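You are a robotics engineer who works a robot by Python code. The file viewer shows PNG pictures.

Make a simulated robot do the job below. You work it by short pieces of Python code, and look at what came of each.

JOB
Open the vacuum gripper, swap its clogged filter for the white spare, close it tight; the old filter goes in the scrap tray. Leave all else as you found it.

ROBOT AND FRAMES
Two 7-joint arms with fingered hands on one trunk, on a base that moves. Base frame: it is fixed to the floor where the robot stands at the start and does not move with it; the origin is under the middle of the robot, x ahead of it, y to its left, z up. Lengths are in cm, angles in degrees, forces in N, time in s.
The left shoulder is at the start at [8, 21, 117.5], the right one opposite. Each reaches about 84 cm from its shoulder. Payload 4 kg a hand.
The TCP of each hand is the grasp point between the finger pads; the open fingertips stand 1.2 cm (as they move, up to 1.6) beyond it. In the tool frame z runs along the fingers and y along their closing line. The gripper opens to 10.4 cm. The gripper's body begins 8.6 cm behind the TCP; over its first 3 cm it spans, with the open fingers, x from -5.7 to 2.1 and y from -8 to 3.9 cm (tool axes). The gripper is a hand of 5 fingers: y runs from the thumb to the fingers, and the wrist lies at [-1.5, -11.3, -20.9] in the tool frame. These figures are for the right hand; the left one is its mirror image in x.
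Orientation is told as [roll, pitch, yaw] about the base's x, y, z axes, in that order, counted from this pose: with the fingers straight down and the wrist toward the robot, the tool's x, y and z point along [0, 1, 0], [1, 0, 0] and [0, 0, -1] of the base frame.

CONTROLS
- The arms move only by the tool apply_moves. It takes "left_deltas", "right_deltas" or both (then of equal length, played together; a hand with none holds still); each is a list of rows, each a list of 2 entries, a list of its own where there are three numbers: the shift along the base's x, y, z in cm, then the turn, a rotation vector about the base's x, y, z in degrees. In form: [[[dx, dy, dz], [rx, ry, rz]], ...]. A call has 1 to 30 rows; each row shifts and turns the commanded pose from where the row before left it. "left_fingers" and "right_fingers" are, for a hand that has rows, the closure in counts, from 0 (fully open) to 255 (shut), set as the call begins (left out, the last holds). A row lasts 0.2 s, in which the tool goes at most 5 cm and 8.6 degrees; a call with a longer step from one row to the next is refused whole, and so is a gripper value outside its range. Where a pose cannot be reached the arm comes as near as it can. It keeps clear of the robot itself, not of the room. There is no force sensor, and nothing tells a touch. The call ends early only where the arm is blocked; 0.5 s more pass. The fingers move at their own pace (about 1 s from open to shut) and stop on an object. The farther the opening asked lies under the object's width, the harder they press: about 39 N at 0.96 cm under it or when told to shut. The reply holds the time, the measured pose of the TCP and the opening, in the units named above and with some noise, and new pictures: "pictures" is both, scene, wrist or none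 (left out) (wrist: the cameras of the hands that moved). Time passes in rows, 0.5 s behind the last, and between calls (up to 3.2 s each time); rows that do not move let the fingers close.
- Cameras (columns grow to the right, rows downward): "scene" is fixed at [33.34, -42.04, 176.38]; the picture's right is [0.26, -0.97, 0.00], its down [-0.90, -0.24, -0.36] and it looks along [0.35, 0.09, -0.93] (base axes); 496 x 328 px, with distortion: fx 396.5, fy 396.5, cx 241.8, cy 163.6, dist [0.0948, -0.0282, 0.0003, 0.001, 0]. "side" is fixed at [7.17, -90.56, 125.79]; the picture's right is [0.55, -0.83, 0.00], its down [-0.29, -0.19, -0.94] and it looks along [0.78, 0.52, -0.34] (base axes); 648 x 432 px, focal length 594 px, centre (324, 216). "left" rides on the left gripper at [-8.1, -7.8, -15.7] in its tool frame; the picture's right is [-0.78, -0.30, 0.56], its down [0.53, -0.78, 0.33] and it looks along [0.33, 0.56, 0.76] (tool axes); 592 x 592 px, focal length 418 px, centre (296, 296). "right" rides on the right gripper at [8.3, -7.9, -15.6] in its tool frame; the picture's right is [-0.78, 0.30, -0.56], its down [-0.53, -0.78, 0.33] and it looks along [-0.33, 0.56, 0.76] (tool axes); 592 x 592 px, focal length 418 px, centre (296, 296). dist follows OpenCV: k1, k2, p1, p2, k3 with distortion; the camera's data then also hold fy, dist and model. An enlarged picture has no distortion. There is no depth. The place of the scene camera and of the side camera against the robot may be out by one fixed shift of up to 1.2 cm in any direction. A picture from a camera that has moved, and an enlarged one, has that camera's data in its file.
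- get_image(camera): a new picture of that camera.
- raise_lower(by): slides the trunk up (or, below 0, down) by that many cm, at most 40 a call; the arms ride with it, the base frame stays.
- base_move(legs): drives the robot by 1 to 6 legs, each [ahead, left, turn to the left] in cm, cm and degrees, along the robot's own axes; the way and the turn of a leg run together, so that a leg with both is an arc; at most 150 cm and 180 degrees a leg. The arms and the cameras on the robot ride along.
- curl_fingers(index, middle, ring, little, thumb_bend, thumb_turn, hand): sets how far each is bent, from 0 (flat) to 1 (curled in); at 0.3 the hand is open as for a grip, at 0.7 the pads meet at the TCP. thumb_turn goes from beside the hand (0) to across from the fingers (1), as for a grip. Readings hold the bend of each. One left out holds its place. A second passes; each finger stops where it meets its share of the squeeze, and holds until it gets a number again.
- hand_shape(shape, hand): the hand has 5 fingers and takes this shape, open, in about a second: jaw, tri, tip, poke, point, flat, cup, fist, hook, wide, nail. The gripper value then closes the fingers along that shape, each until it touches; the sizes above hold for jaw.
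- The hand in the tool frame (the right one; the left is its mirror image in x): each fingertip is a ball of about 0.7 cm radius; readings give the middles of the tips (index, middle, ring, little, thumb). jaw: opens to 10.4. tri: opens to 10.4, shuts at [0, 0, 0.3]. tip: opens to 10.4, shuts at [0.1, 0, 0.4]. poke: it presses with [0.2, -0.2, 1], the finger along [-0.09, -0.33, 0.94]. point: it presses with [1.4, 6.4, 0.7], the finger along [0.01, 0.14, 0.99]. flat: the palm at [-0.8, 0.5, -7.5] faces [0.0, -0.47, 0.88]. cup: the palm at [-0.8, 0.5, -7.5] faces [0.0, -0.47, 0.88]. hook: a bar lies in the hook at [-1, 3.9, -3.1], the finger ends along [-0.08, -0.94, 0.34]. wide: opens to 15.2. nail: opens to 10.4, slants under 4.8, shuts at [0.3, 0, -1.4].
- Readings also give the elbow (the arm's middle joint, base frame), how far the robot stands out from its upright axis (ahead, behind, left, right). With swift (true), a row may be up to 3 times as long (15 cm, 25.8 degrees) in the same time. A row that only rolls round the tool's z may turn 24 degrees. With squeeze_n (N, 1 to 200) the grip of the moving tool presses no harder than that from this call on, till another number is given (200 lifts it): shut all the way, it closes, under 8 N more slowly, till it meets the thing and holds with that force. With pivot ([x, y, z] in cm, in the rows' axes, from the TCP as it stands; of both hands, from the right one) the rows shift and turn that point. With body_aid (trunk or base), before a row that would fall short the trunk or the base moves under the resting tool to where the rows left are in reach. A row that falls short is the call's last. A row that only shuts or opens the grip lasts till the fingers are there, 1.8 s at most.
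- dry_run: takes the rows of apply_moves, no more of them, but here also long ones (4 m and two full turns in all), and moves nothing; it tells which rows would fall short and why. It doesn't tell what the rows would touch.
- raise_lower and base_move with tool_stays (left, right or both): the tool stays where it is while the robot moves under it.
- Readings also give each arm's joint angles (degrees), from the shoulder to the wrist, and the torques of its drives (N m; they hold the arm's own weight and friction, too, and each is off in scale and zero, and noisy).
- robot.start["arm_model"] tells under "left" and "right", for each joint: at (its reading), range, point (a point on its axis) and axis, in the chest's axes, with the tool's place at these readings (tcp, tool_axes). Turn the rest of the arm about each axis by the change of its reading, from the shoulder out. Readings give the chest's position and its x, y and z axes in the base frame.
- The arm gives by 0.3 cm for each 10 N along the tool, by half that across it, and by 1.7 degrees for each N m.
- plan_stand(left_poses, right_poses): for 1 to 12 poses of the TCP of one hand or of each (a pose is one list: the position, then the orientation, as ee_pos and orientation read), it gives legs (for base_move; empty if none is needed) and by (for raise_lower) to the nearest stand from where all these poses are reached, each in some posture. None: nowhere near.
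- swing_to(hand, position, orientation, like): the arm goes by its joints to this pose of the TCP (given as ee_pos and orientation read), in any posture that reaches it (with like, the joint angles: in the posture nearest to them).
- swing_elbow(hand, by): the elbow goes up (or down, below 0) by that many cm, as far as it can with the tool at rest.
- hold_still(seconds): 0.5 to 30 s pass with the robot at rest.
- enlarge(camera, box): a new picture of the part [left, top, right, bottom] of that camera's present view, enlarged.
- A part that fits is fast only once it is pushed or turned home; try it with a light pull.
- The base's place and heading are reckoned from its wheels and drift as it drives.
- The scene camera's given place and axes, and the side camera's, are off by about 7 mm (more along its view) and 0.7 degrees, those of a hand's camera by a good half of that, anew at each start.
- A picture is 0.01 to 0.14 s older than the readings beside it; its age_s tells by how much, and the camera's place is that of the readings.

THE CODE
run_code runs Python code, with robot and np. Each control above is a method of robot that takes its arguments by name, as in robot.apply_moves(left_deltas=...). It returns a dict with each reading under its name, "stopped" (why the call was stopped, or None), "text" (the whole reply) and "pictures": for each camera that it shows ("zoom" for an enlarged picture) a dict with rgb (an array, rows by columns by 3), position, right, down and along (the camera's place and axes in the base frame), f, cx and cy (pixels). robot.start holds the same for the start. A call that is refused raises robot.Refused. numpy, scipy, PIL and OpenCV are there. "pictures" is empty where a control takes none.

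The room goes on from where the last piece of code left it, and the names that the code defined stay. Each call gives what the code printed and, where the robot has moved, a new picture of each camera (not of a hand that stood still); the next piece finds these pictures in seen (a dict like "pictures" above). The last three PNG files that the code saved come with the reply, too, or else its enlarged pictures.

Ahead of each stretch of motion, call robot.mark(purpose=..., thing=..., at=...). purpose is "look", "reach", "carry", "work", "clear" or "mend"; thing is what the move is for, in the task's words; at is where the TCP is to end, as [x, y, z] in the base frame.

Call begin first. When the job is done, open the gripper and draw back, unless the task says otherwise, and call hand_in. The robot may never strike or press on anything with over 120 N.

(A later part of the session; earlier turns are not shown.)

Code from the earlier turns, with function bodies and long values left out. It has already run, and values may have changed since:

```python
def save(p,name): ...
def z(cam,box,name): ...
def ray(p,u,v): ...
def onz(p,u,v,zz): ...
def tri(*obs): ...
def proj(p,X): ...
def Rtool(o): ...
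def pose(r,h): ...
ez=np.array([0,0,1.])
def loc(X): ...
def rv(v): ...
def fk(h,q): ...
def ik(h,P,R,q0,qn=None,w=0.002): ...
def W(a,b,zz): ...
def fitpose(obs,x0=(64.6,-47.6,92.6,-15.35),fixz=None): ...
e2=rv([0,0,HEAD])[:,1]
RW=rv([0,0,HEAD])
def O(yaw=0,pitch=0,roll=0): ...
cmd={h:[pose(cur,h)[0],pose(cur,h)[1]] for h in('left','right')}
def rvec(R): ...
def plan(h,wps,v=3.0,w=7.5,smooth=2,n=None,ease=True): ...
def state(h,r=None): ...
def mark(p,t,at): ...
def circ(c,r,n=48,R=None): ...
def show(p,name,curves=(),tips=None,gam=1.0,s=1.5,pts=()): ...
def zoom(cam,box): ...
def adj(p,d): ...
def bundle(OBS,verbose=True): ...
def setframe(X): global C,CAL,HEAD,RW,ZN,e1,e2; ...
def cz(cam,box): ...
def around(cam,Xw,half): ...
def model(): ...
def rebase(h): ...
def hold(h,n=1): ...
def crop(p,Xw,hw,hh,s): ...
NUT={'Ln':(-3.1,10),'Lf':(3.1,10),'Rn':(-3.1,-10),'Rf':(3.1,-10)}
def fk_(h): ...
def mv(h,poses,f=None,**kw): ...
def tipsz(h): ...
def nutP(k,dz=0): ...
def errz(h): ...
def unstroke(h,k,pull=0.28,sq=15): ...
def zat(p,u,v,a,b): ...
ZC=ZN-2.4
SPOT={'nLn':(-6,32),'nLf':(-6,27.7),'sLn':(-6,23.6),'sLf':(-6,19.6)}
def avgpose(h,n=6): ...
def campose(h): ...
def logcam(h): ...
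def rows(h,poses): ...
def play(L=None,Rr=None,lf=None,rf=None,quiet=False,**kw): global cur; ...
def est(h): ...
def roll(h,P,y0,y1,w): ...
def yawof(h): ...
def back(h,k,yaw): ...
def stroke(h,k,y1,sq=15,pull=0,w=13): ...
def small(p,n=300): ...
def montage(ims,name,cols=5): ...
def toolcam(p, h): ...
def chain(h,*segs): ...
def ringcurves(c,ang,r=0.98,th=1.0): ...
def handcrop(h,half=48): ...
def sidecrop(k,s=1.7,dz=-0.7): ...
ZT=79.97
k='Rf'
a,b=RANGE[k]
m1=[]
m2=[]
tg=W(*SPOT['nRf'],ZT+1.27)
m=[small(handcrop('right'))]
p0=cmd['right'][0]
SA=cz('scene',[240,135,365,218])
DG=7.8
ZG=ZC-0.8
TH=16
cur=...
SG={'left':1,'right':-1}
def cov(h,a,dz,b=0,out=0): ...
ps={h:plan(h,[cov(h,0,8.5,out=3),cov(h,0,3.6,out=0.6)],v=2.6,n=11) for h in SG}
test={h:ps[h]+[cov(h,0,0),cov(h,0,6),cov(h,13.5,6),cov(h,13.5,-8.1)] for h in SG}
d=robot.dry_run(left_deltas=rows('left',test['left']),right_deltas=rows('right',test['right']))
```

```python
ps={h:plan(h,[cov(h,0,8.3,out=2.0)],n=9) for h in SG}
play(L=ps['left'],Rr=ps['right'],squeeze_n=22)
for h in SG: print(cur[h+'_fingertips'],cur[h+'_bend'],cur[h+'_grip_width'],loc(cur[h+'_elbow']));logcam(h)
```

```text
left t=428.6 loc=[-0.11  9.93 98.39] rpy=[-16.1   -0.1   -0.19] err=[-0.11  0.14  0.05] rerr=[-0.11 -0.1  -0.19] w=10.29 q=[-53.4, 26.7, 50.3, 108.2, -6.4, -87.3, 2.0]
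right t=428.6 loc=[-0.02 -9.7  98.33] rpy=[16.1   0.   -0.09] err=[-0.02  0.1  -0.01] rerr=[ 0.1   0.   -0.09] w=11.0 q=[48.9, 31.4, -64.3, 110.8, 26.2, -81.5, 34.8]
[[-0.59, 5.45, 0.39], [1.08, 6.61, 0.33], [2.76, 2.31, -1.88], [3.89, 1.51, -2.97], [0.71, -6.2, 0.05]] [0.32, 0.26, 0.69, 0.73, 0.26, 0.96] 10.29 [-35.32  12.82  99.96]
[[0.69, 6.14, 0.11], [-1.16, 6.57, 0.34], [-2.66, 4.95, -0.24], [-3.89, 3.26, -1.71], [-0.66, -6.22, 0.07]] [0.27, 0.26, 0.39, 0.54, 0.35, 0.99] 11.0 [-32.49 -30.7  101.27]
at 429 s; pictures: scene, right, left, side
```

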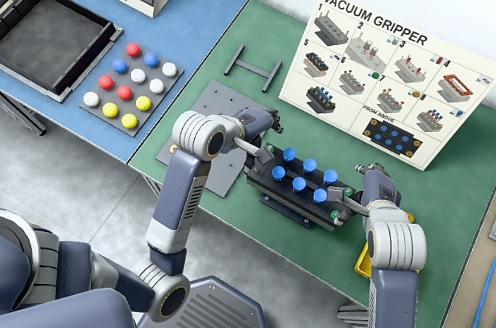

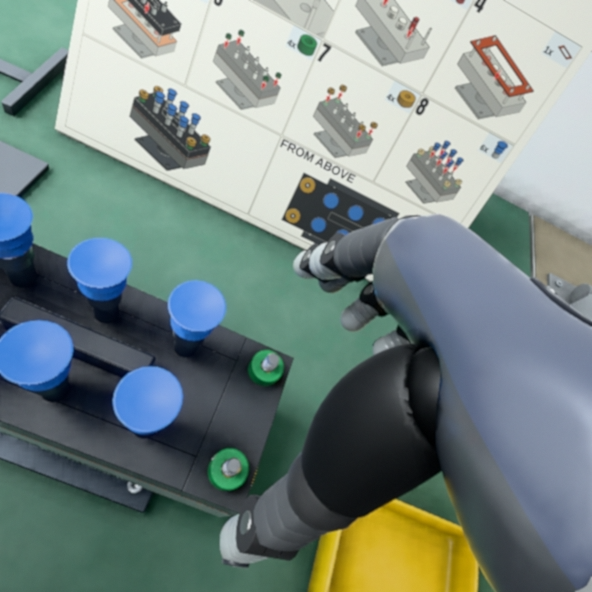

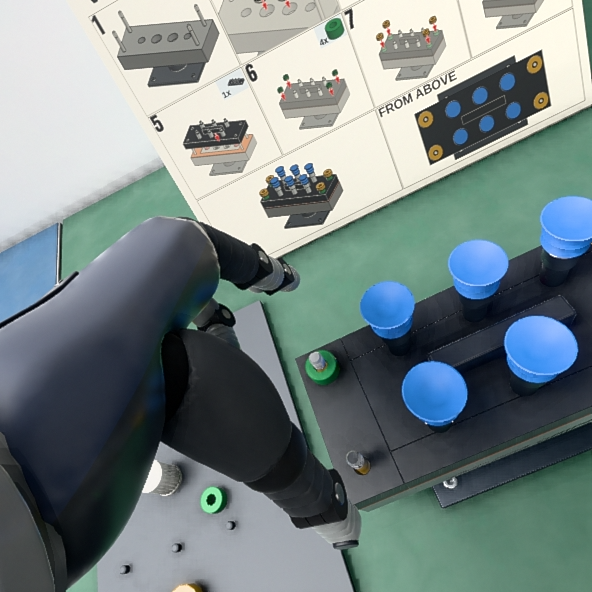

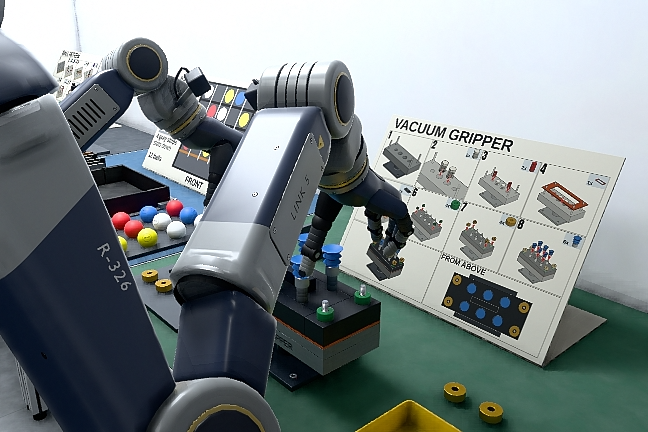

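```python
cur=robot.hold_still(seconds=2.0)
for h in SG: print(cur[h+'_fingertips'],cur[h+'_bend'],cur[h+'_grip_width'])
ok=all(min(t[1] for t in cur[h+'_fingertips'][:3])>5.7 and cur[h+'_fingertips'][3][1]>4.5 for h in SG);print(ok)
def box(c1,c2,z0,z1,ang=0,a=4.7,b=11.6):
    Rz=rv([0,0,ang]);cs=[W(c1,c2,0)+RW@Rz@np.array([sa*a,sb*b,0]) for sa,sb in((1,1),(1,-1),(-1,-1),(-1,1),(1,1))]
    return [np.array([c+z_*ez for c in cs]) for z_ in(z0,z1)]
if ok:
    ps={h:plan(h,[cov(h,0,2.6,out=0.3)],n=6) for h in SG}
    play(L=ps['left'],Rr=ps['right'])
    for h in SG: logcam(h)
    for h,nm in(('left','a.png'),('right','b.png')):
        p=adj(robot.get_image(camera=h)['pictures'][h],CAL[h]);show(p,nm,box(0,0,88.05,ZC)+model()[8:],h,s=1.6)
    show(cz('scene',[215,110,385,250]),'c.png',box(0,0,88.05,ZC),'right',s=2)
```

```text
[[-0.66, 5.96, 0.15], [1.08, 6.61, 0.33], [2.7, 4.43, -0.28], [3.93, 3.21, -1.84], [0.71, -6.2, 0.05]] [0.28, 0.26, 0.42, 0.55, 0.33, 1.0] 10.77
[[0.72, 6.37, 0.1], [-1.16, 6.57, 0.34], [-2.79, 6.52, -0.18], [-4.29, 5.41, -1.78], [-0.6, -6.25, 0.01]] [0.27, 0.26, 0.26, 0.35, 0.36, 1.0] 11.02
False
at 431 s; pictures: scene, left, side
```

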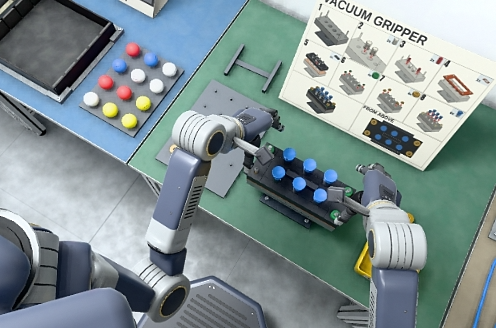

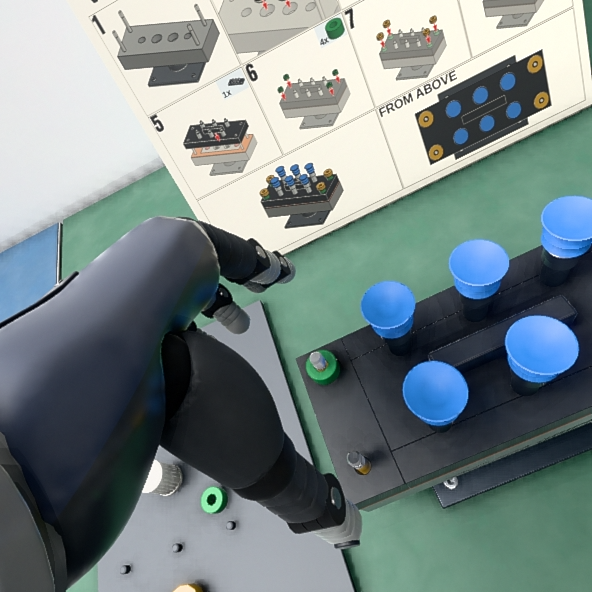

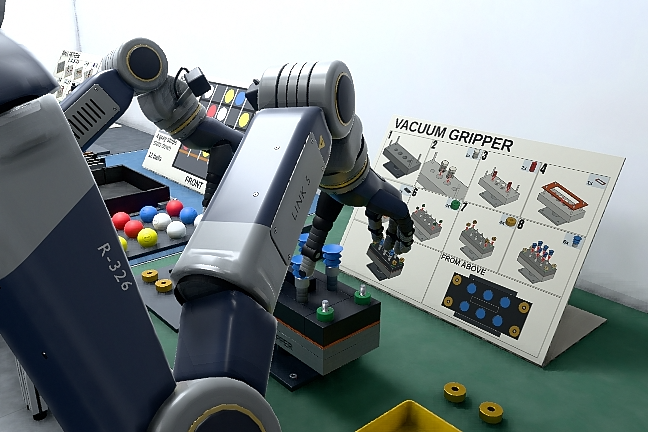

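```python
cur=robot.hold_still(seconds=1.5)
for h in SG: print(cur[h+'_fingertips'],cur[h+'_bend'],cur[h+'_grip_width'])
ok=all(min(t[1] for t in cur[h+'_fingertips'][:3])>5.4 and cur[h+'_fingertips'][3][1]>4.0 for h in SG);print(ok)
def boxtips(p,nm,curves,s=1.6):
    show(p,nm,curves+[circ(pose(cur,h)[0]+pose(cur,h)[1]@t,0.7) for h in SG for t in cur[h+'_fingertips']],None,s=s)
if ok:
    ps={h:plan(h,[cov(h,0,2.6,out=0.3)],n=6) for h in SG}
    play(L=ps['left'],Rr=ps['right'])
    for h in SG: logcam(h);print(cur[h+'_fingertips'])
    for h,nm in(('left','a.png'),('right','b.png')):
        p=adj(robot.get_image(camera=h)['pictures'][h],CAL[h]);show(p,nm,box(0,0,88.05,ZC)+model()[8:],h,s=1.6)
    boxtips(cz('scene',[215,110,385,250]),'c.png',box(0,0,88.05,ZC),2)
```

```text
[[-0.66, 5.96, 0.15], [1.08, 6.61, 0.33], [2.82, 6.5, -0.04], [4.15, 4.66, -1.59], [0.71, -6.2, 0.05]] [0.28, 0.26, 0.26, 0.43, 0.27, 1.0] 10.77
[[0.72, 6.37, 0.1], [-1.16, 6.57, 0.34], [-2.79, 6.52, -0.18], [-4.41, 5.63, -1.97], [-0.6, -6.25, 0.01]] [0.27, 0.26, 0.26, 0.3, 0.36, 1.0] 11.01
True
left t=433.7 loc=[ 0.08  8.26 92.47] rpy=[-16.1   -0.1   -0.29] err=[ 0.07  0.17 -0.17] rerr=[-0.11 -0.1  -0.29] w=10.81 q=[-58.1, 19.0, 51.0, 102.2, -3.5, -75.4, 7.8]
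right t=433.7 loc=[-0.03 -8.09 92.74] rpy=[16.   -0.1   0.01] err=[-0.03  0.01  0.1 ] rerr=[ 0.   -0.09  0.01] w=11.01 q=[51.5, 23.5, -70.2, 105.5, 19.1, -72.4, 32.3]
[[-0.66, 5.96, 0.15], [1.08, 6.61, 0.33], [2.82, 6.5, -0.04], [4.52, 6.09, -2.12], [0.71, -6.2, 0.05]]
[[0.72, 6.37, 0.1], [-1.16, 6.57, 0.34], [-2.79, 6.52, -0.18], [-4.41, 5.63, -1.97], [-0.6, -6.25, 0.01]]
at 434 s; pictures: scene, right, left, side, a.png, b.png, c.png
```

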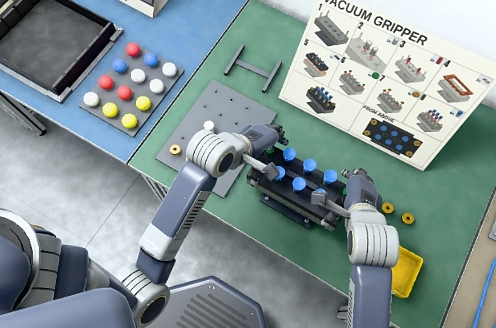

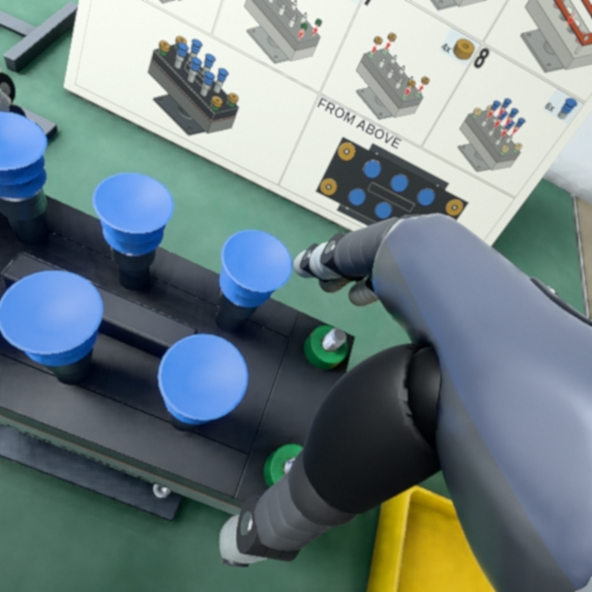

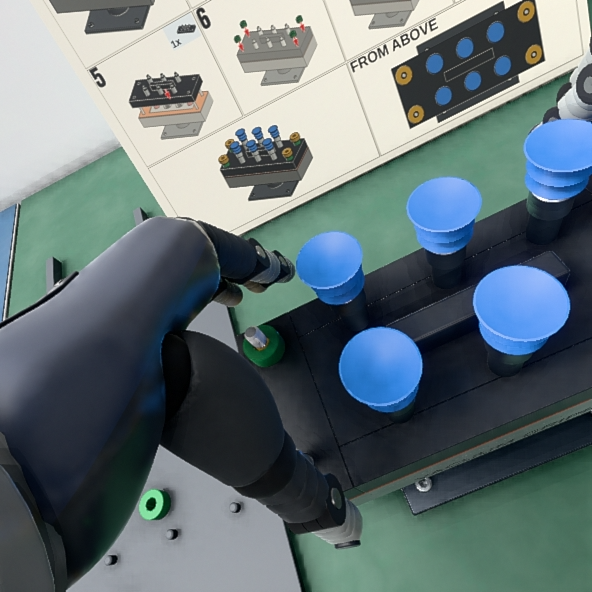

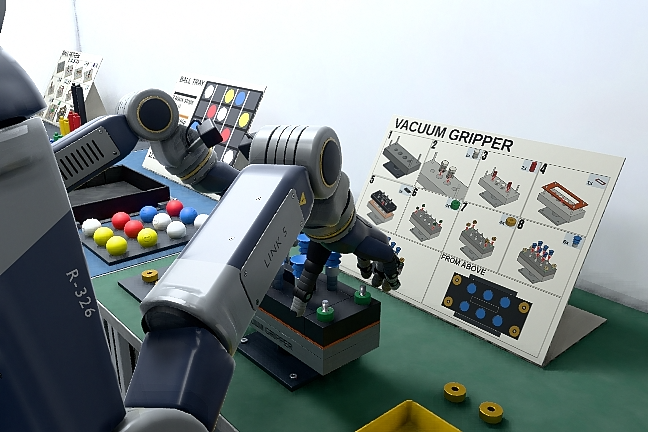

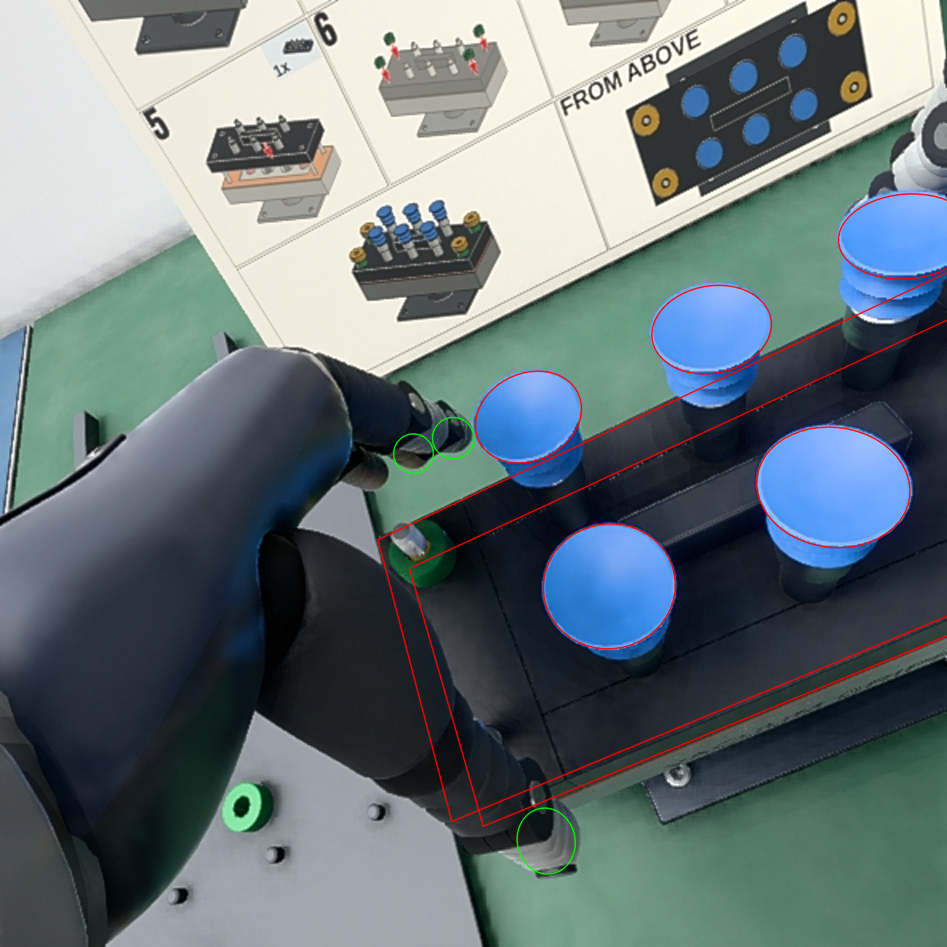

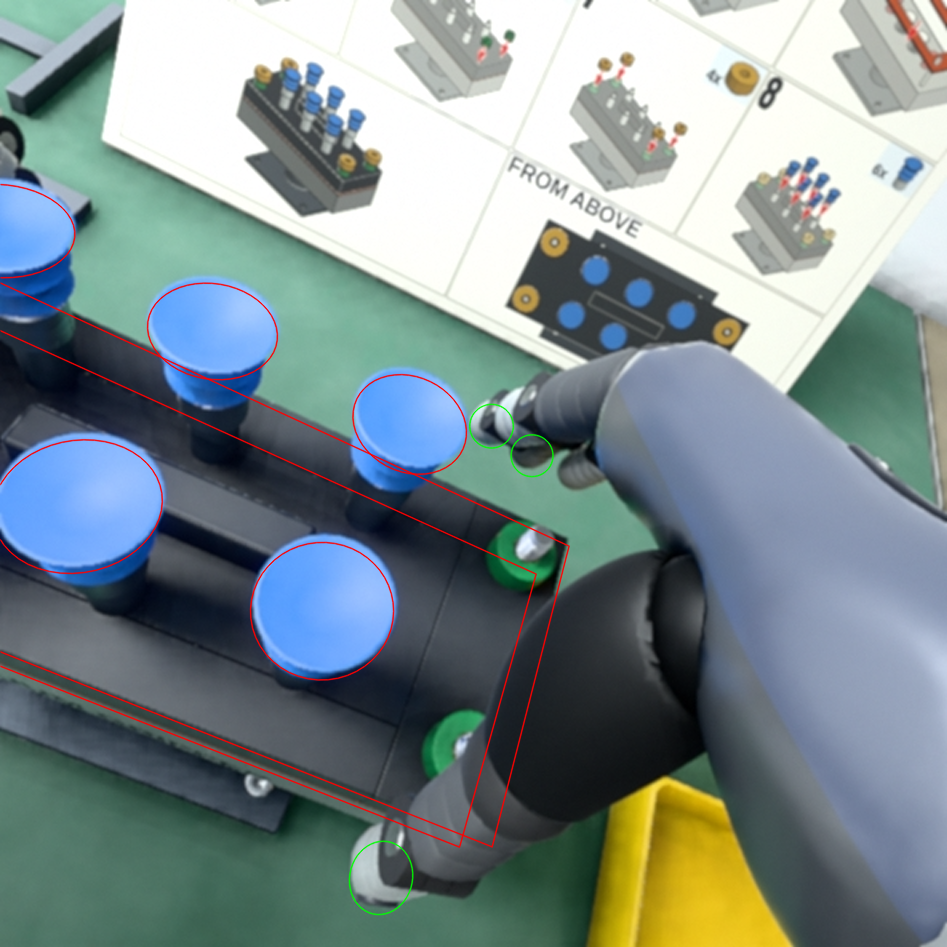

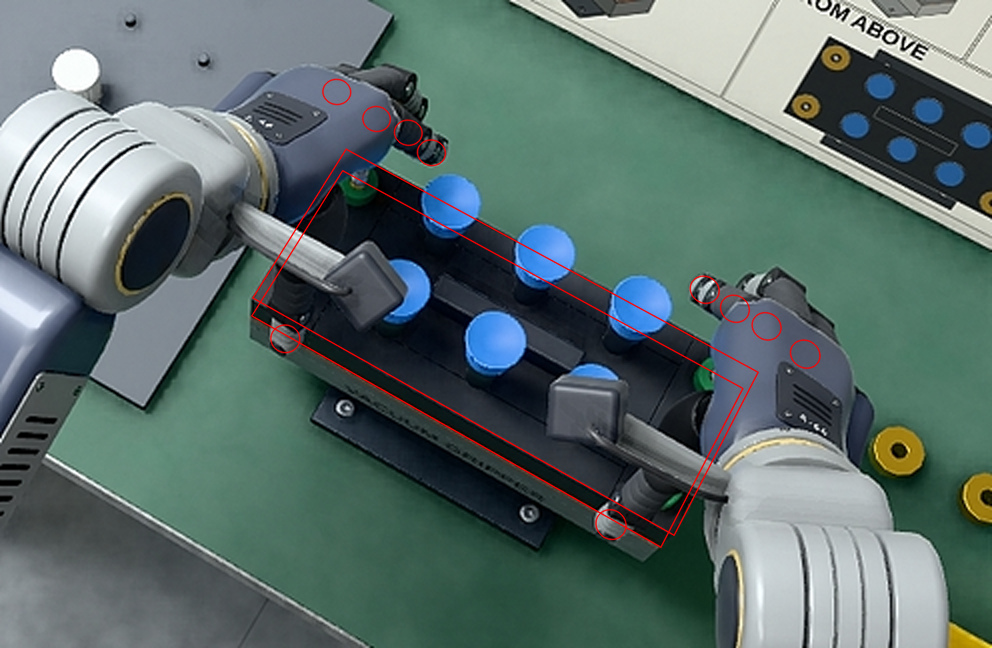

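```python
DG=7.1
ps={h:plan(h,[cov(h,0,1.2,out=0.15),cov(h,0,0)],n=5) for h in SG}
play(L=ps['left'],Rr=ps['right'])
for h in SG: logcam(h)
show(cz('side',[250,215,410,345]),'a.png',[],None,gam=0.65,s=1.7)
show(cz('scene',[215,110,385,250]),'b.png',[],None,s=2)
```

```text
left t=435.2 loc=[ 0.03  7.33 89.96] rpy=[-16.1   -0.1   -0.19] err=[ 0.04  0.23 -0.08] rerr=[-0.11 -0.1  -0.19] w=10.84 q=[-60.0, 16.2, 50.8, 98.9, -3.0, -70.0, 10.6]
right t=435.2 loc=[-0.07 -6.98 90.07] rpy=[16.   -0.1   0.01] err=[-0.06  0.12  0.03] rerr=[ 0.   -0.09  0.01] w=11.01 q=[52.6, 20.8, -73.2, 102.3, 16.2, -67.7, 32.3]
at 435 s; pictures: scene, right, left, side, a.png, b.png
```

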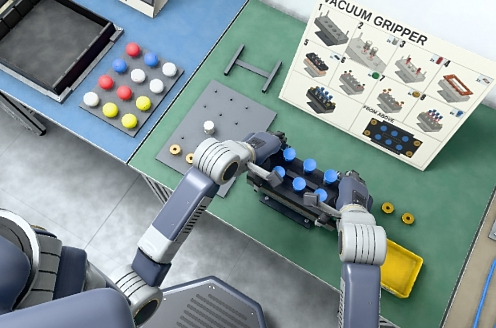

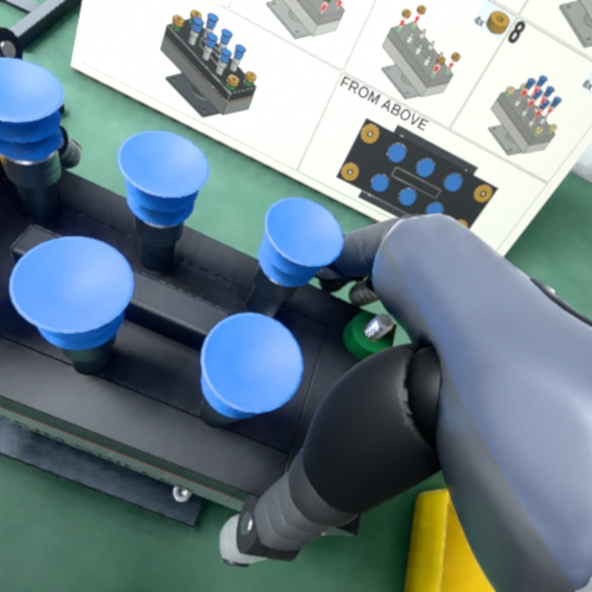

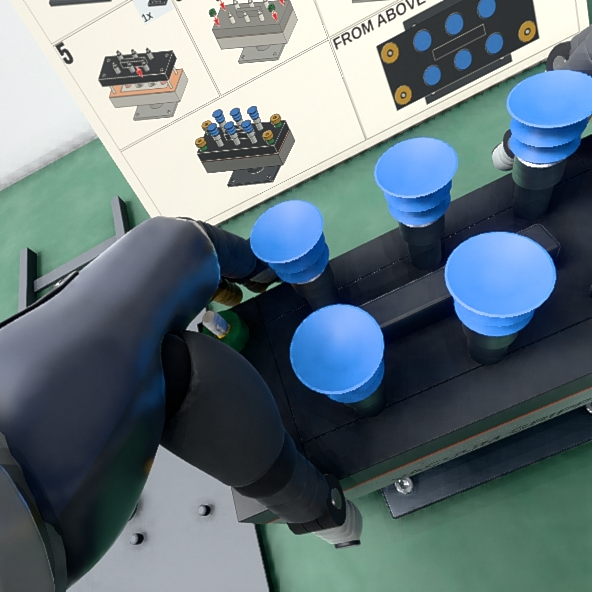

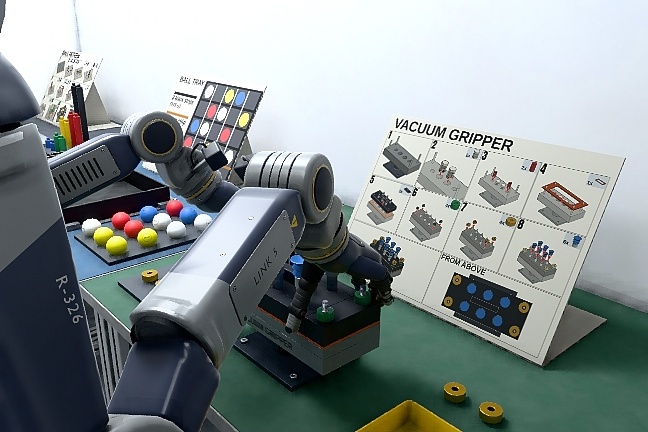

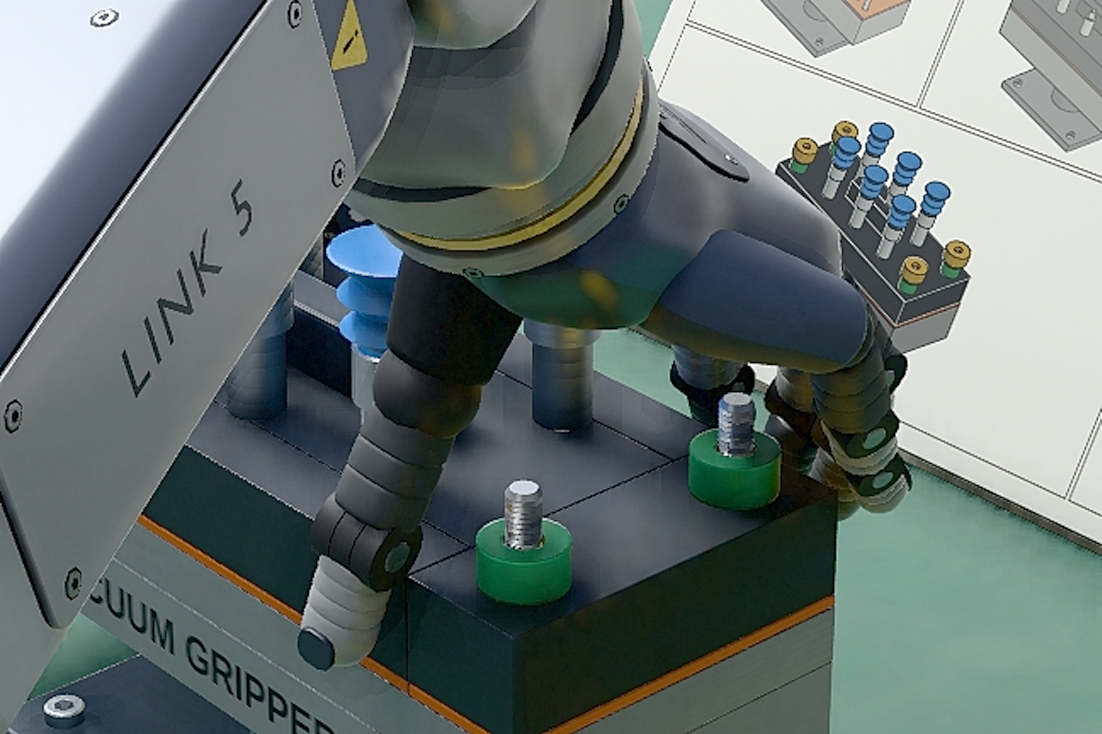

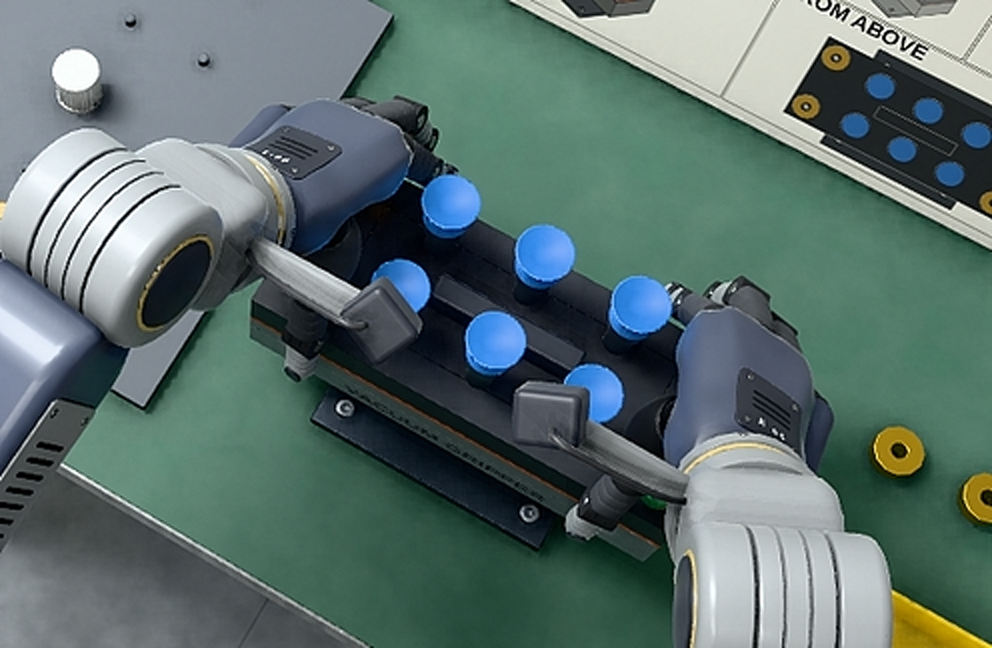

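```python
for h in('right','left'):
    cur=robot.curl_fingers(index=.45,middle=.45,thumb_bend=.45,hand=h)
cur=robot.hold_still(seconds=1.0)
for h in SG: print(cur[h+'_fingertips'],cur[h+'_bend'],cur[h+'_grip_width']);print(state(h));print(cur[h+'_joint torques'])
G0={h:robot.get_image(camera=h)['pictures'][h] for h in SG}
SD0=cz('side',[250,215,410,345]);show(SD0,'a.png',[],None,gam=0.65,s=1.7)
SS0=cz('scene',[215,110,385,250]);show(SS0,'b.png',[],None,s=2)
```

```text
[[-0.63, 4.54, 0.51], [1.16, 4.63, 0.43], [2.82, 6.5, -0.04], [4.52, 6.09, -2.12], [-0.17, -5.49, 0.07]] [0.39, 0.4, 0.26, 0.25, 0.38, 0.97] 8.52
left t=438.7 loc=[ 0.17  7.06 90.05] rpy=[-16.3   -0.5   -0.19] err=[ 0.17 -0.03  0.01] rerr=[-0.31 -0.5  -0.19] w=8.52 q=[-60.1, 16.1, 50.7, 99.1, -2.9, -69.8, 10.6]
[-1.44, 8.03, -1.11, 4.0, 0.06, 0.15, 0.18]
[[0.64, 4.54, 0.57], [-1.08, 4.56, 0.48], [-2.79, 6.52, -0.18], [-4.46, 5.93, -2.08], [0.3, -5.42, 0.06]] [0.39, 0.4, 0.26, 0.27, 0.38, 0.96] 8.55
right t=438.7 loc=[ 0.09 -7.05 90.13] rpy=[16.   -0.5   0.01] err=[0.09 0.05 0.09] rerr=[ 0.   -0.49  0.01] w=8.55 q=[52.7, 20.8, -73.2, 102.5, 16.2, -67.5, 32.1]
[-0.29, 3.5, 1.17, 5.45, 0.37, -0.35, -0.1]
at 439 s; pictures: scene, right, left, side, a.png, b.png
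```

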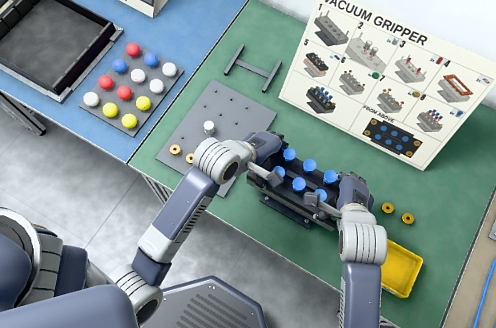

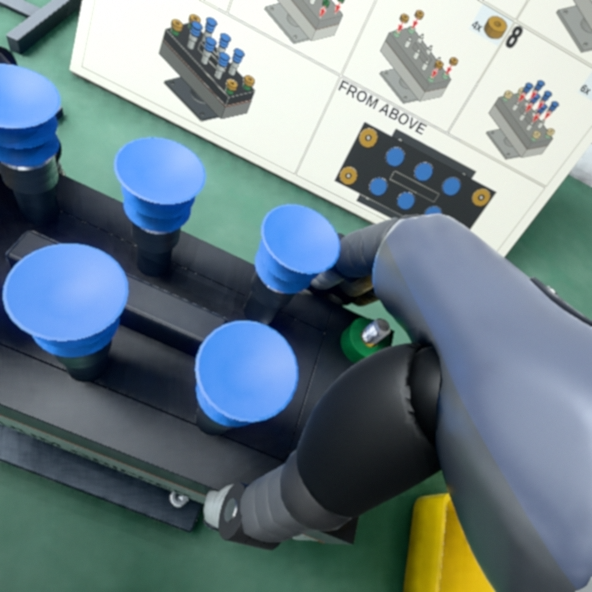

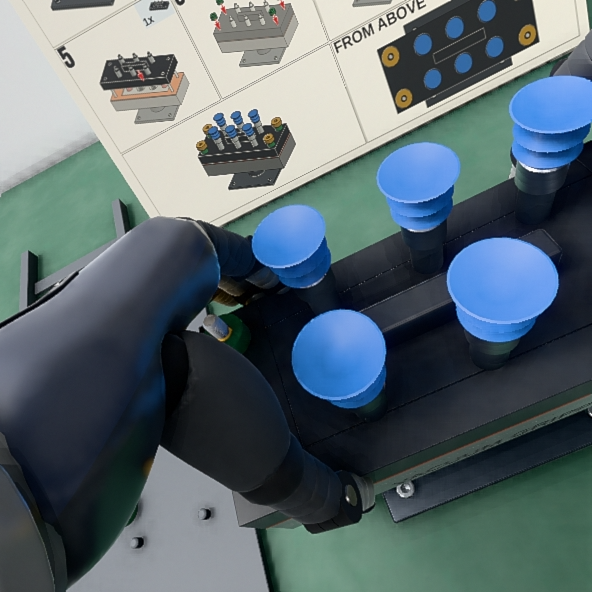

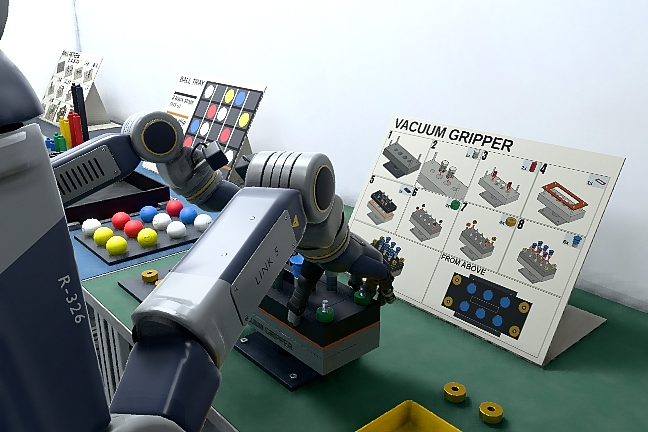

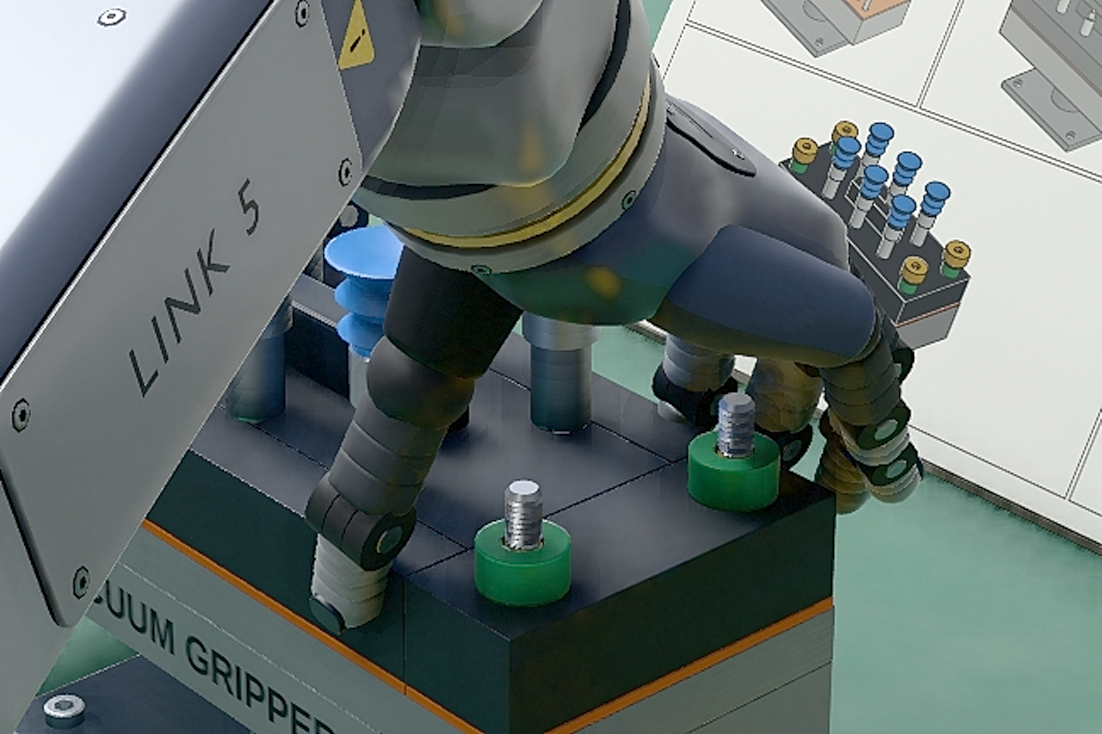

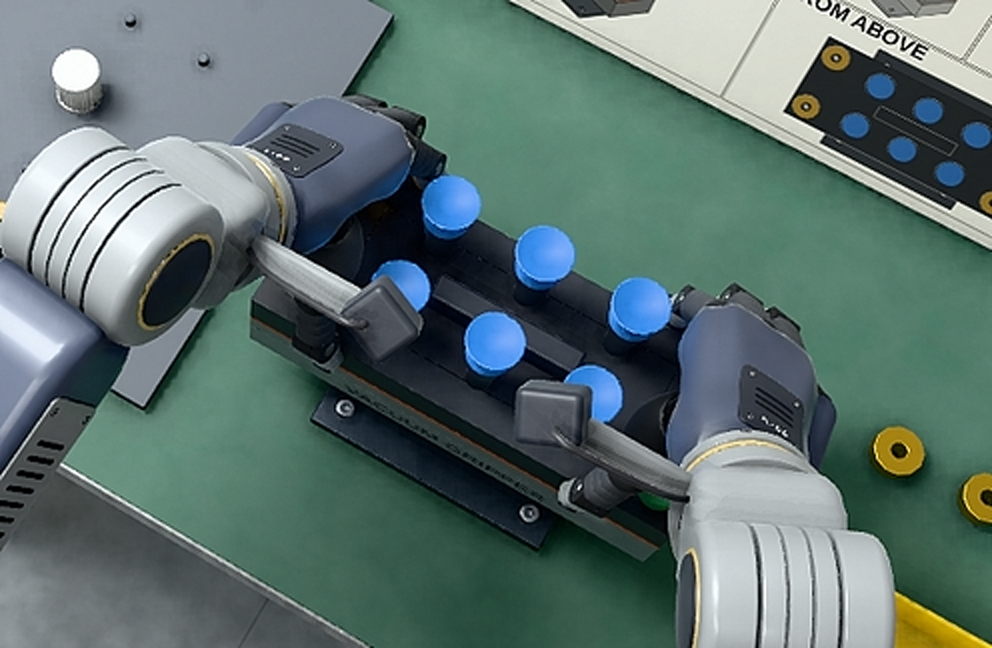

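```python
AOFF=0.2
mark('carry','cover of the vacuum gripper to the table behind it',W(13.7,-DG,ZG-8.05))
ps={h:[cov(h,AOFF,0.1),cov(h,AOFF,0.4),cov(h,AOFF,0.8),cov(h,AOFF,1.2),cov(h,AOFF,1.5)] for h in SG}
play(L=ps['left'],Rr=ps['right'])
for h in SG: print(tipsz(h),cur[h+'_joint torques'])
show(cz('side',[250,215,410,345]),'a.png',[],None,gam=0.65,s=1.7)
```

```text
left t=440.0 loc=[ 0.32  7.23 91.44] rpy=[-16.2   -0.2   -0.29] err=[ 0.12  0.13 -0.1 ] rerr=[-0.21 -0.2  -0.29] w=8.5 q=[-61.1, 18.7, 52.9, 100.3, -4.3, -72.5, 8.7]
right t=440.0 loc=[ 0.25 -7.08 91.53] rpy=[16.   -0.1   0.11] err=[ 0.05  0.01 -0.01] rerr=[ 0.   -0.09  0.11] w=8.5 q=[50.8, 22.7, -71.7, 103.7, 17.3, -69.9, 33.5]
[-0.63  4.54  0.51  1.1   4.49  0.5  -0.17 -5.49  0.07] [-0.09, 11.95, -1.73, 5.05, -0.04, 1.03, 0.31]
[ 0.64  4.54  0.57 -1.12  4.53  0.52  0.3  -5.42  0.06] [-1.09, 5.33, 2.06, 7.14, 0.48, 0.34, 0.03]
at 440 s; pictures: scene, right, left, side, a.png
```

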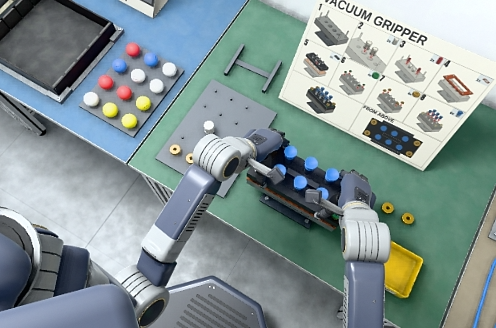

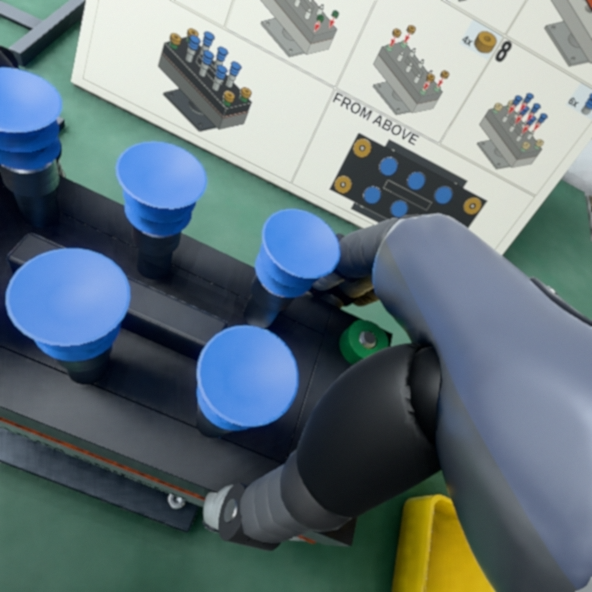

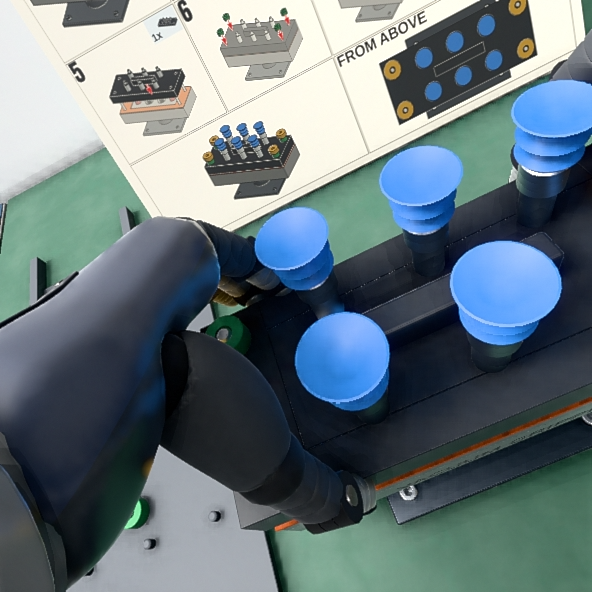

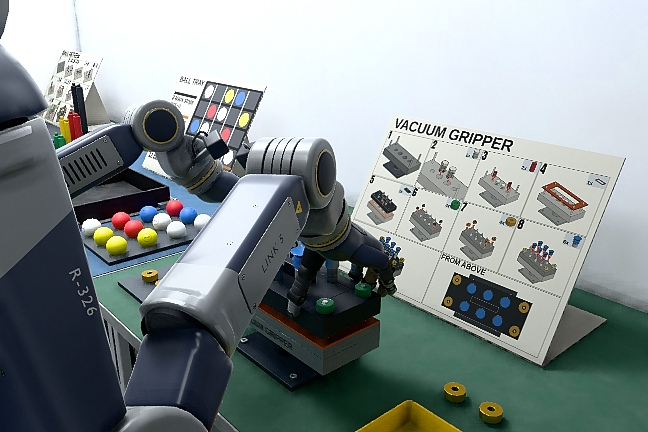

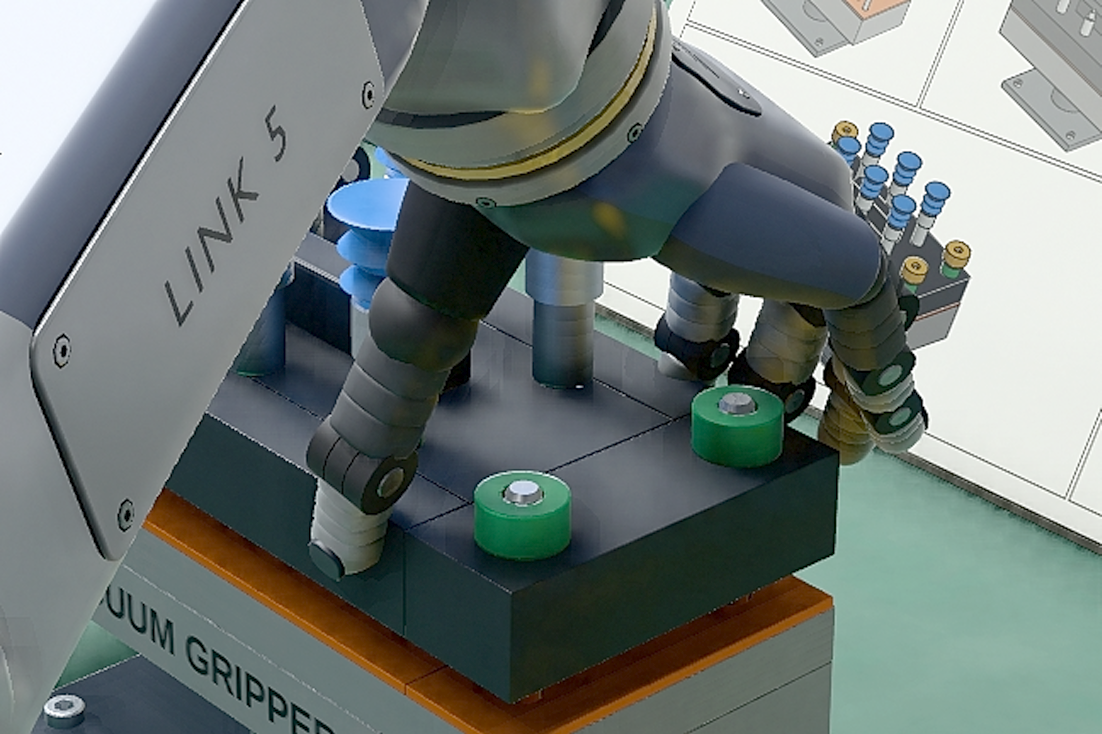

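```python
ps={h:plan(h,[cov(h,AOFF,6.3)],n=8) for h in SG}
play(L=ps['left'],Rr=ps['right'])
for h in SG: print(tipsz(h),cur[h+'_joint torques'])
G1={h:robot.get_image(camera=h)['pictures'][h] for h in SG}
SD1=cz('side',[235,205,415,355]);show(SD1,'a.png',box(0,0,88.05+6,ZC+6),None,gam=0.65,s=1.9)
SS1=cz('scene',[215,110,385,250]);show(SS1,'b.png',box(0,0,88.05+6,ZC+6),None,s=2)
```

```text
left t=442.1 loc=[ 0.23  7.3  96.31] rpy=[-16.2    0.    -0.09] err=[ 0.03  0.19 -0.03] rerr=[-0.21  0.   -0.09] w=8.5 q=[-57.8, 25.2, 50.3, 104.7, -8.1, -81.8, 6.6]
right t=442.1 loc=[ 0.18 -7.01 96.46] rpy=[16.   -0.1   0.01] err=[-0.02  0.09  0.12] rerr=[ 0.   -0.09  0.01] w=8.5 q=[45.1, 29.6, -66.3, 108.4, 21.5, -78.5, 38.1]
[-0.62  4.54  0.54  1.1   4.49  0.5  -0.17 -5.49  0.07] [-1.05, 13.72, -2.3, 4.79, 0.07, 1.08, 0.45]
[ 0.54  4.51  0.43 -1.12  4.53  0.52  0.41 -5.45  0.08] [-0.52, 7.02, 2.95, 5.87, -0.02, 0.99, -0.02]
at 442 s; pictures: scene, right, left, side, a.png, b.png
```

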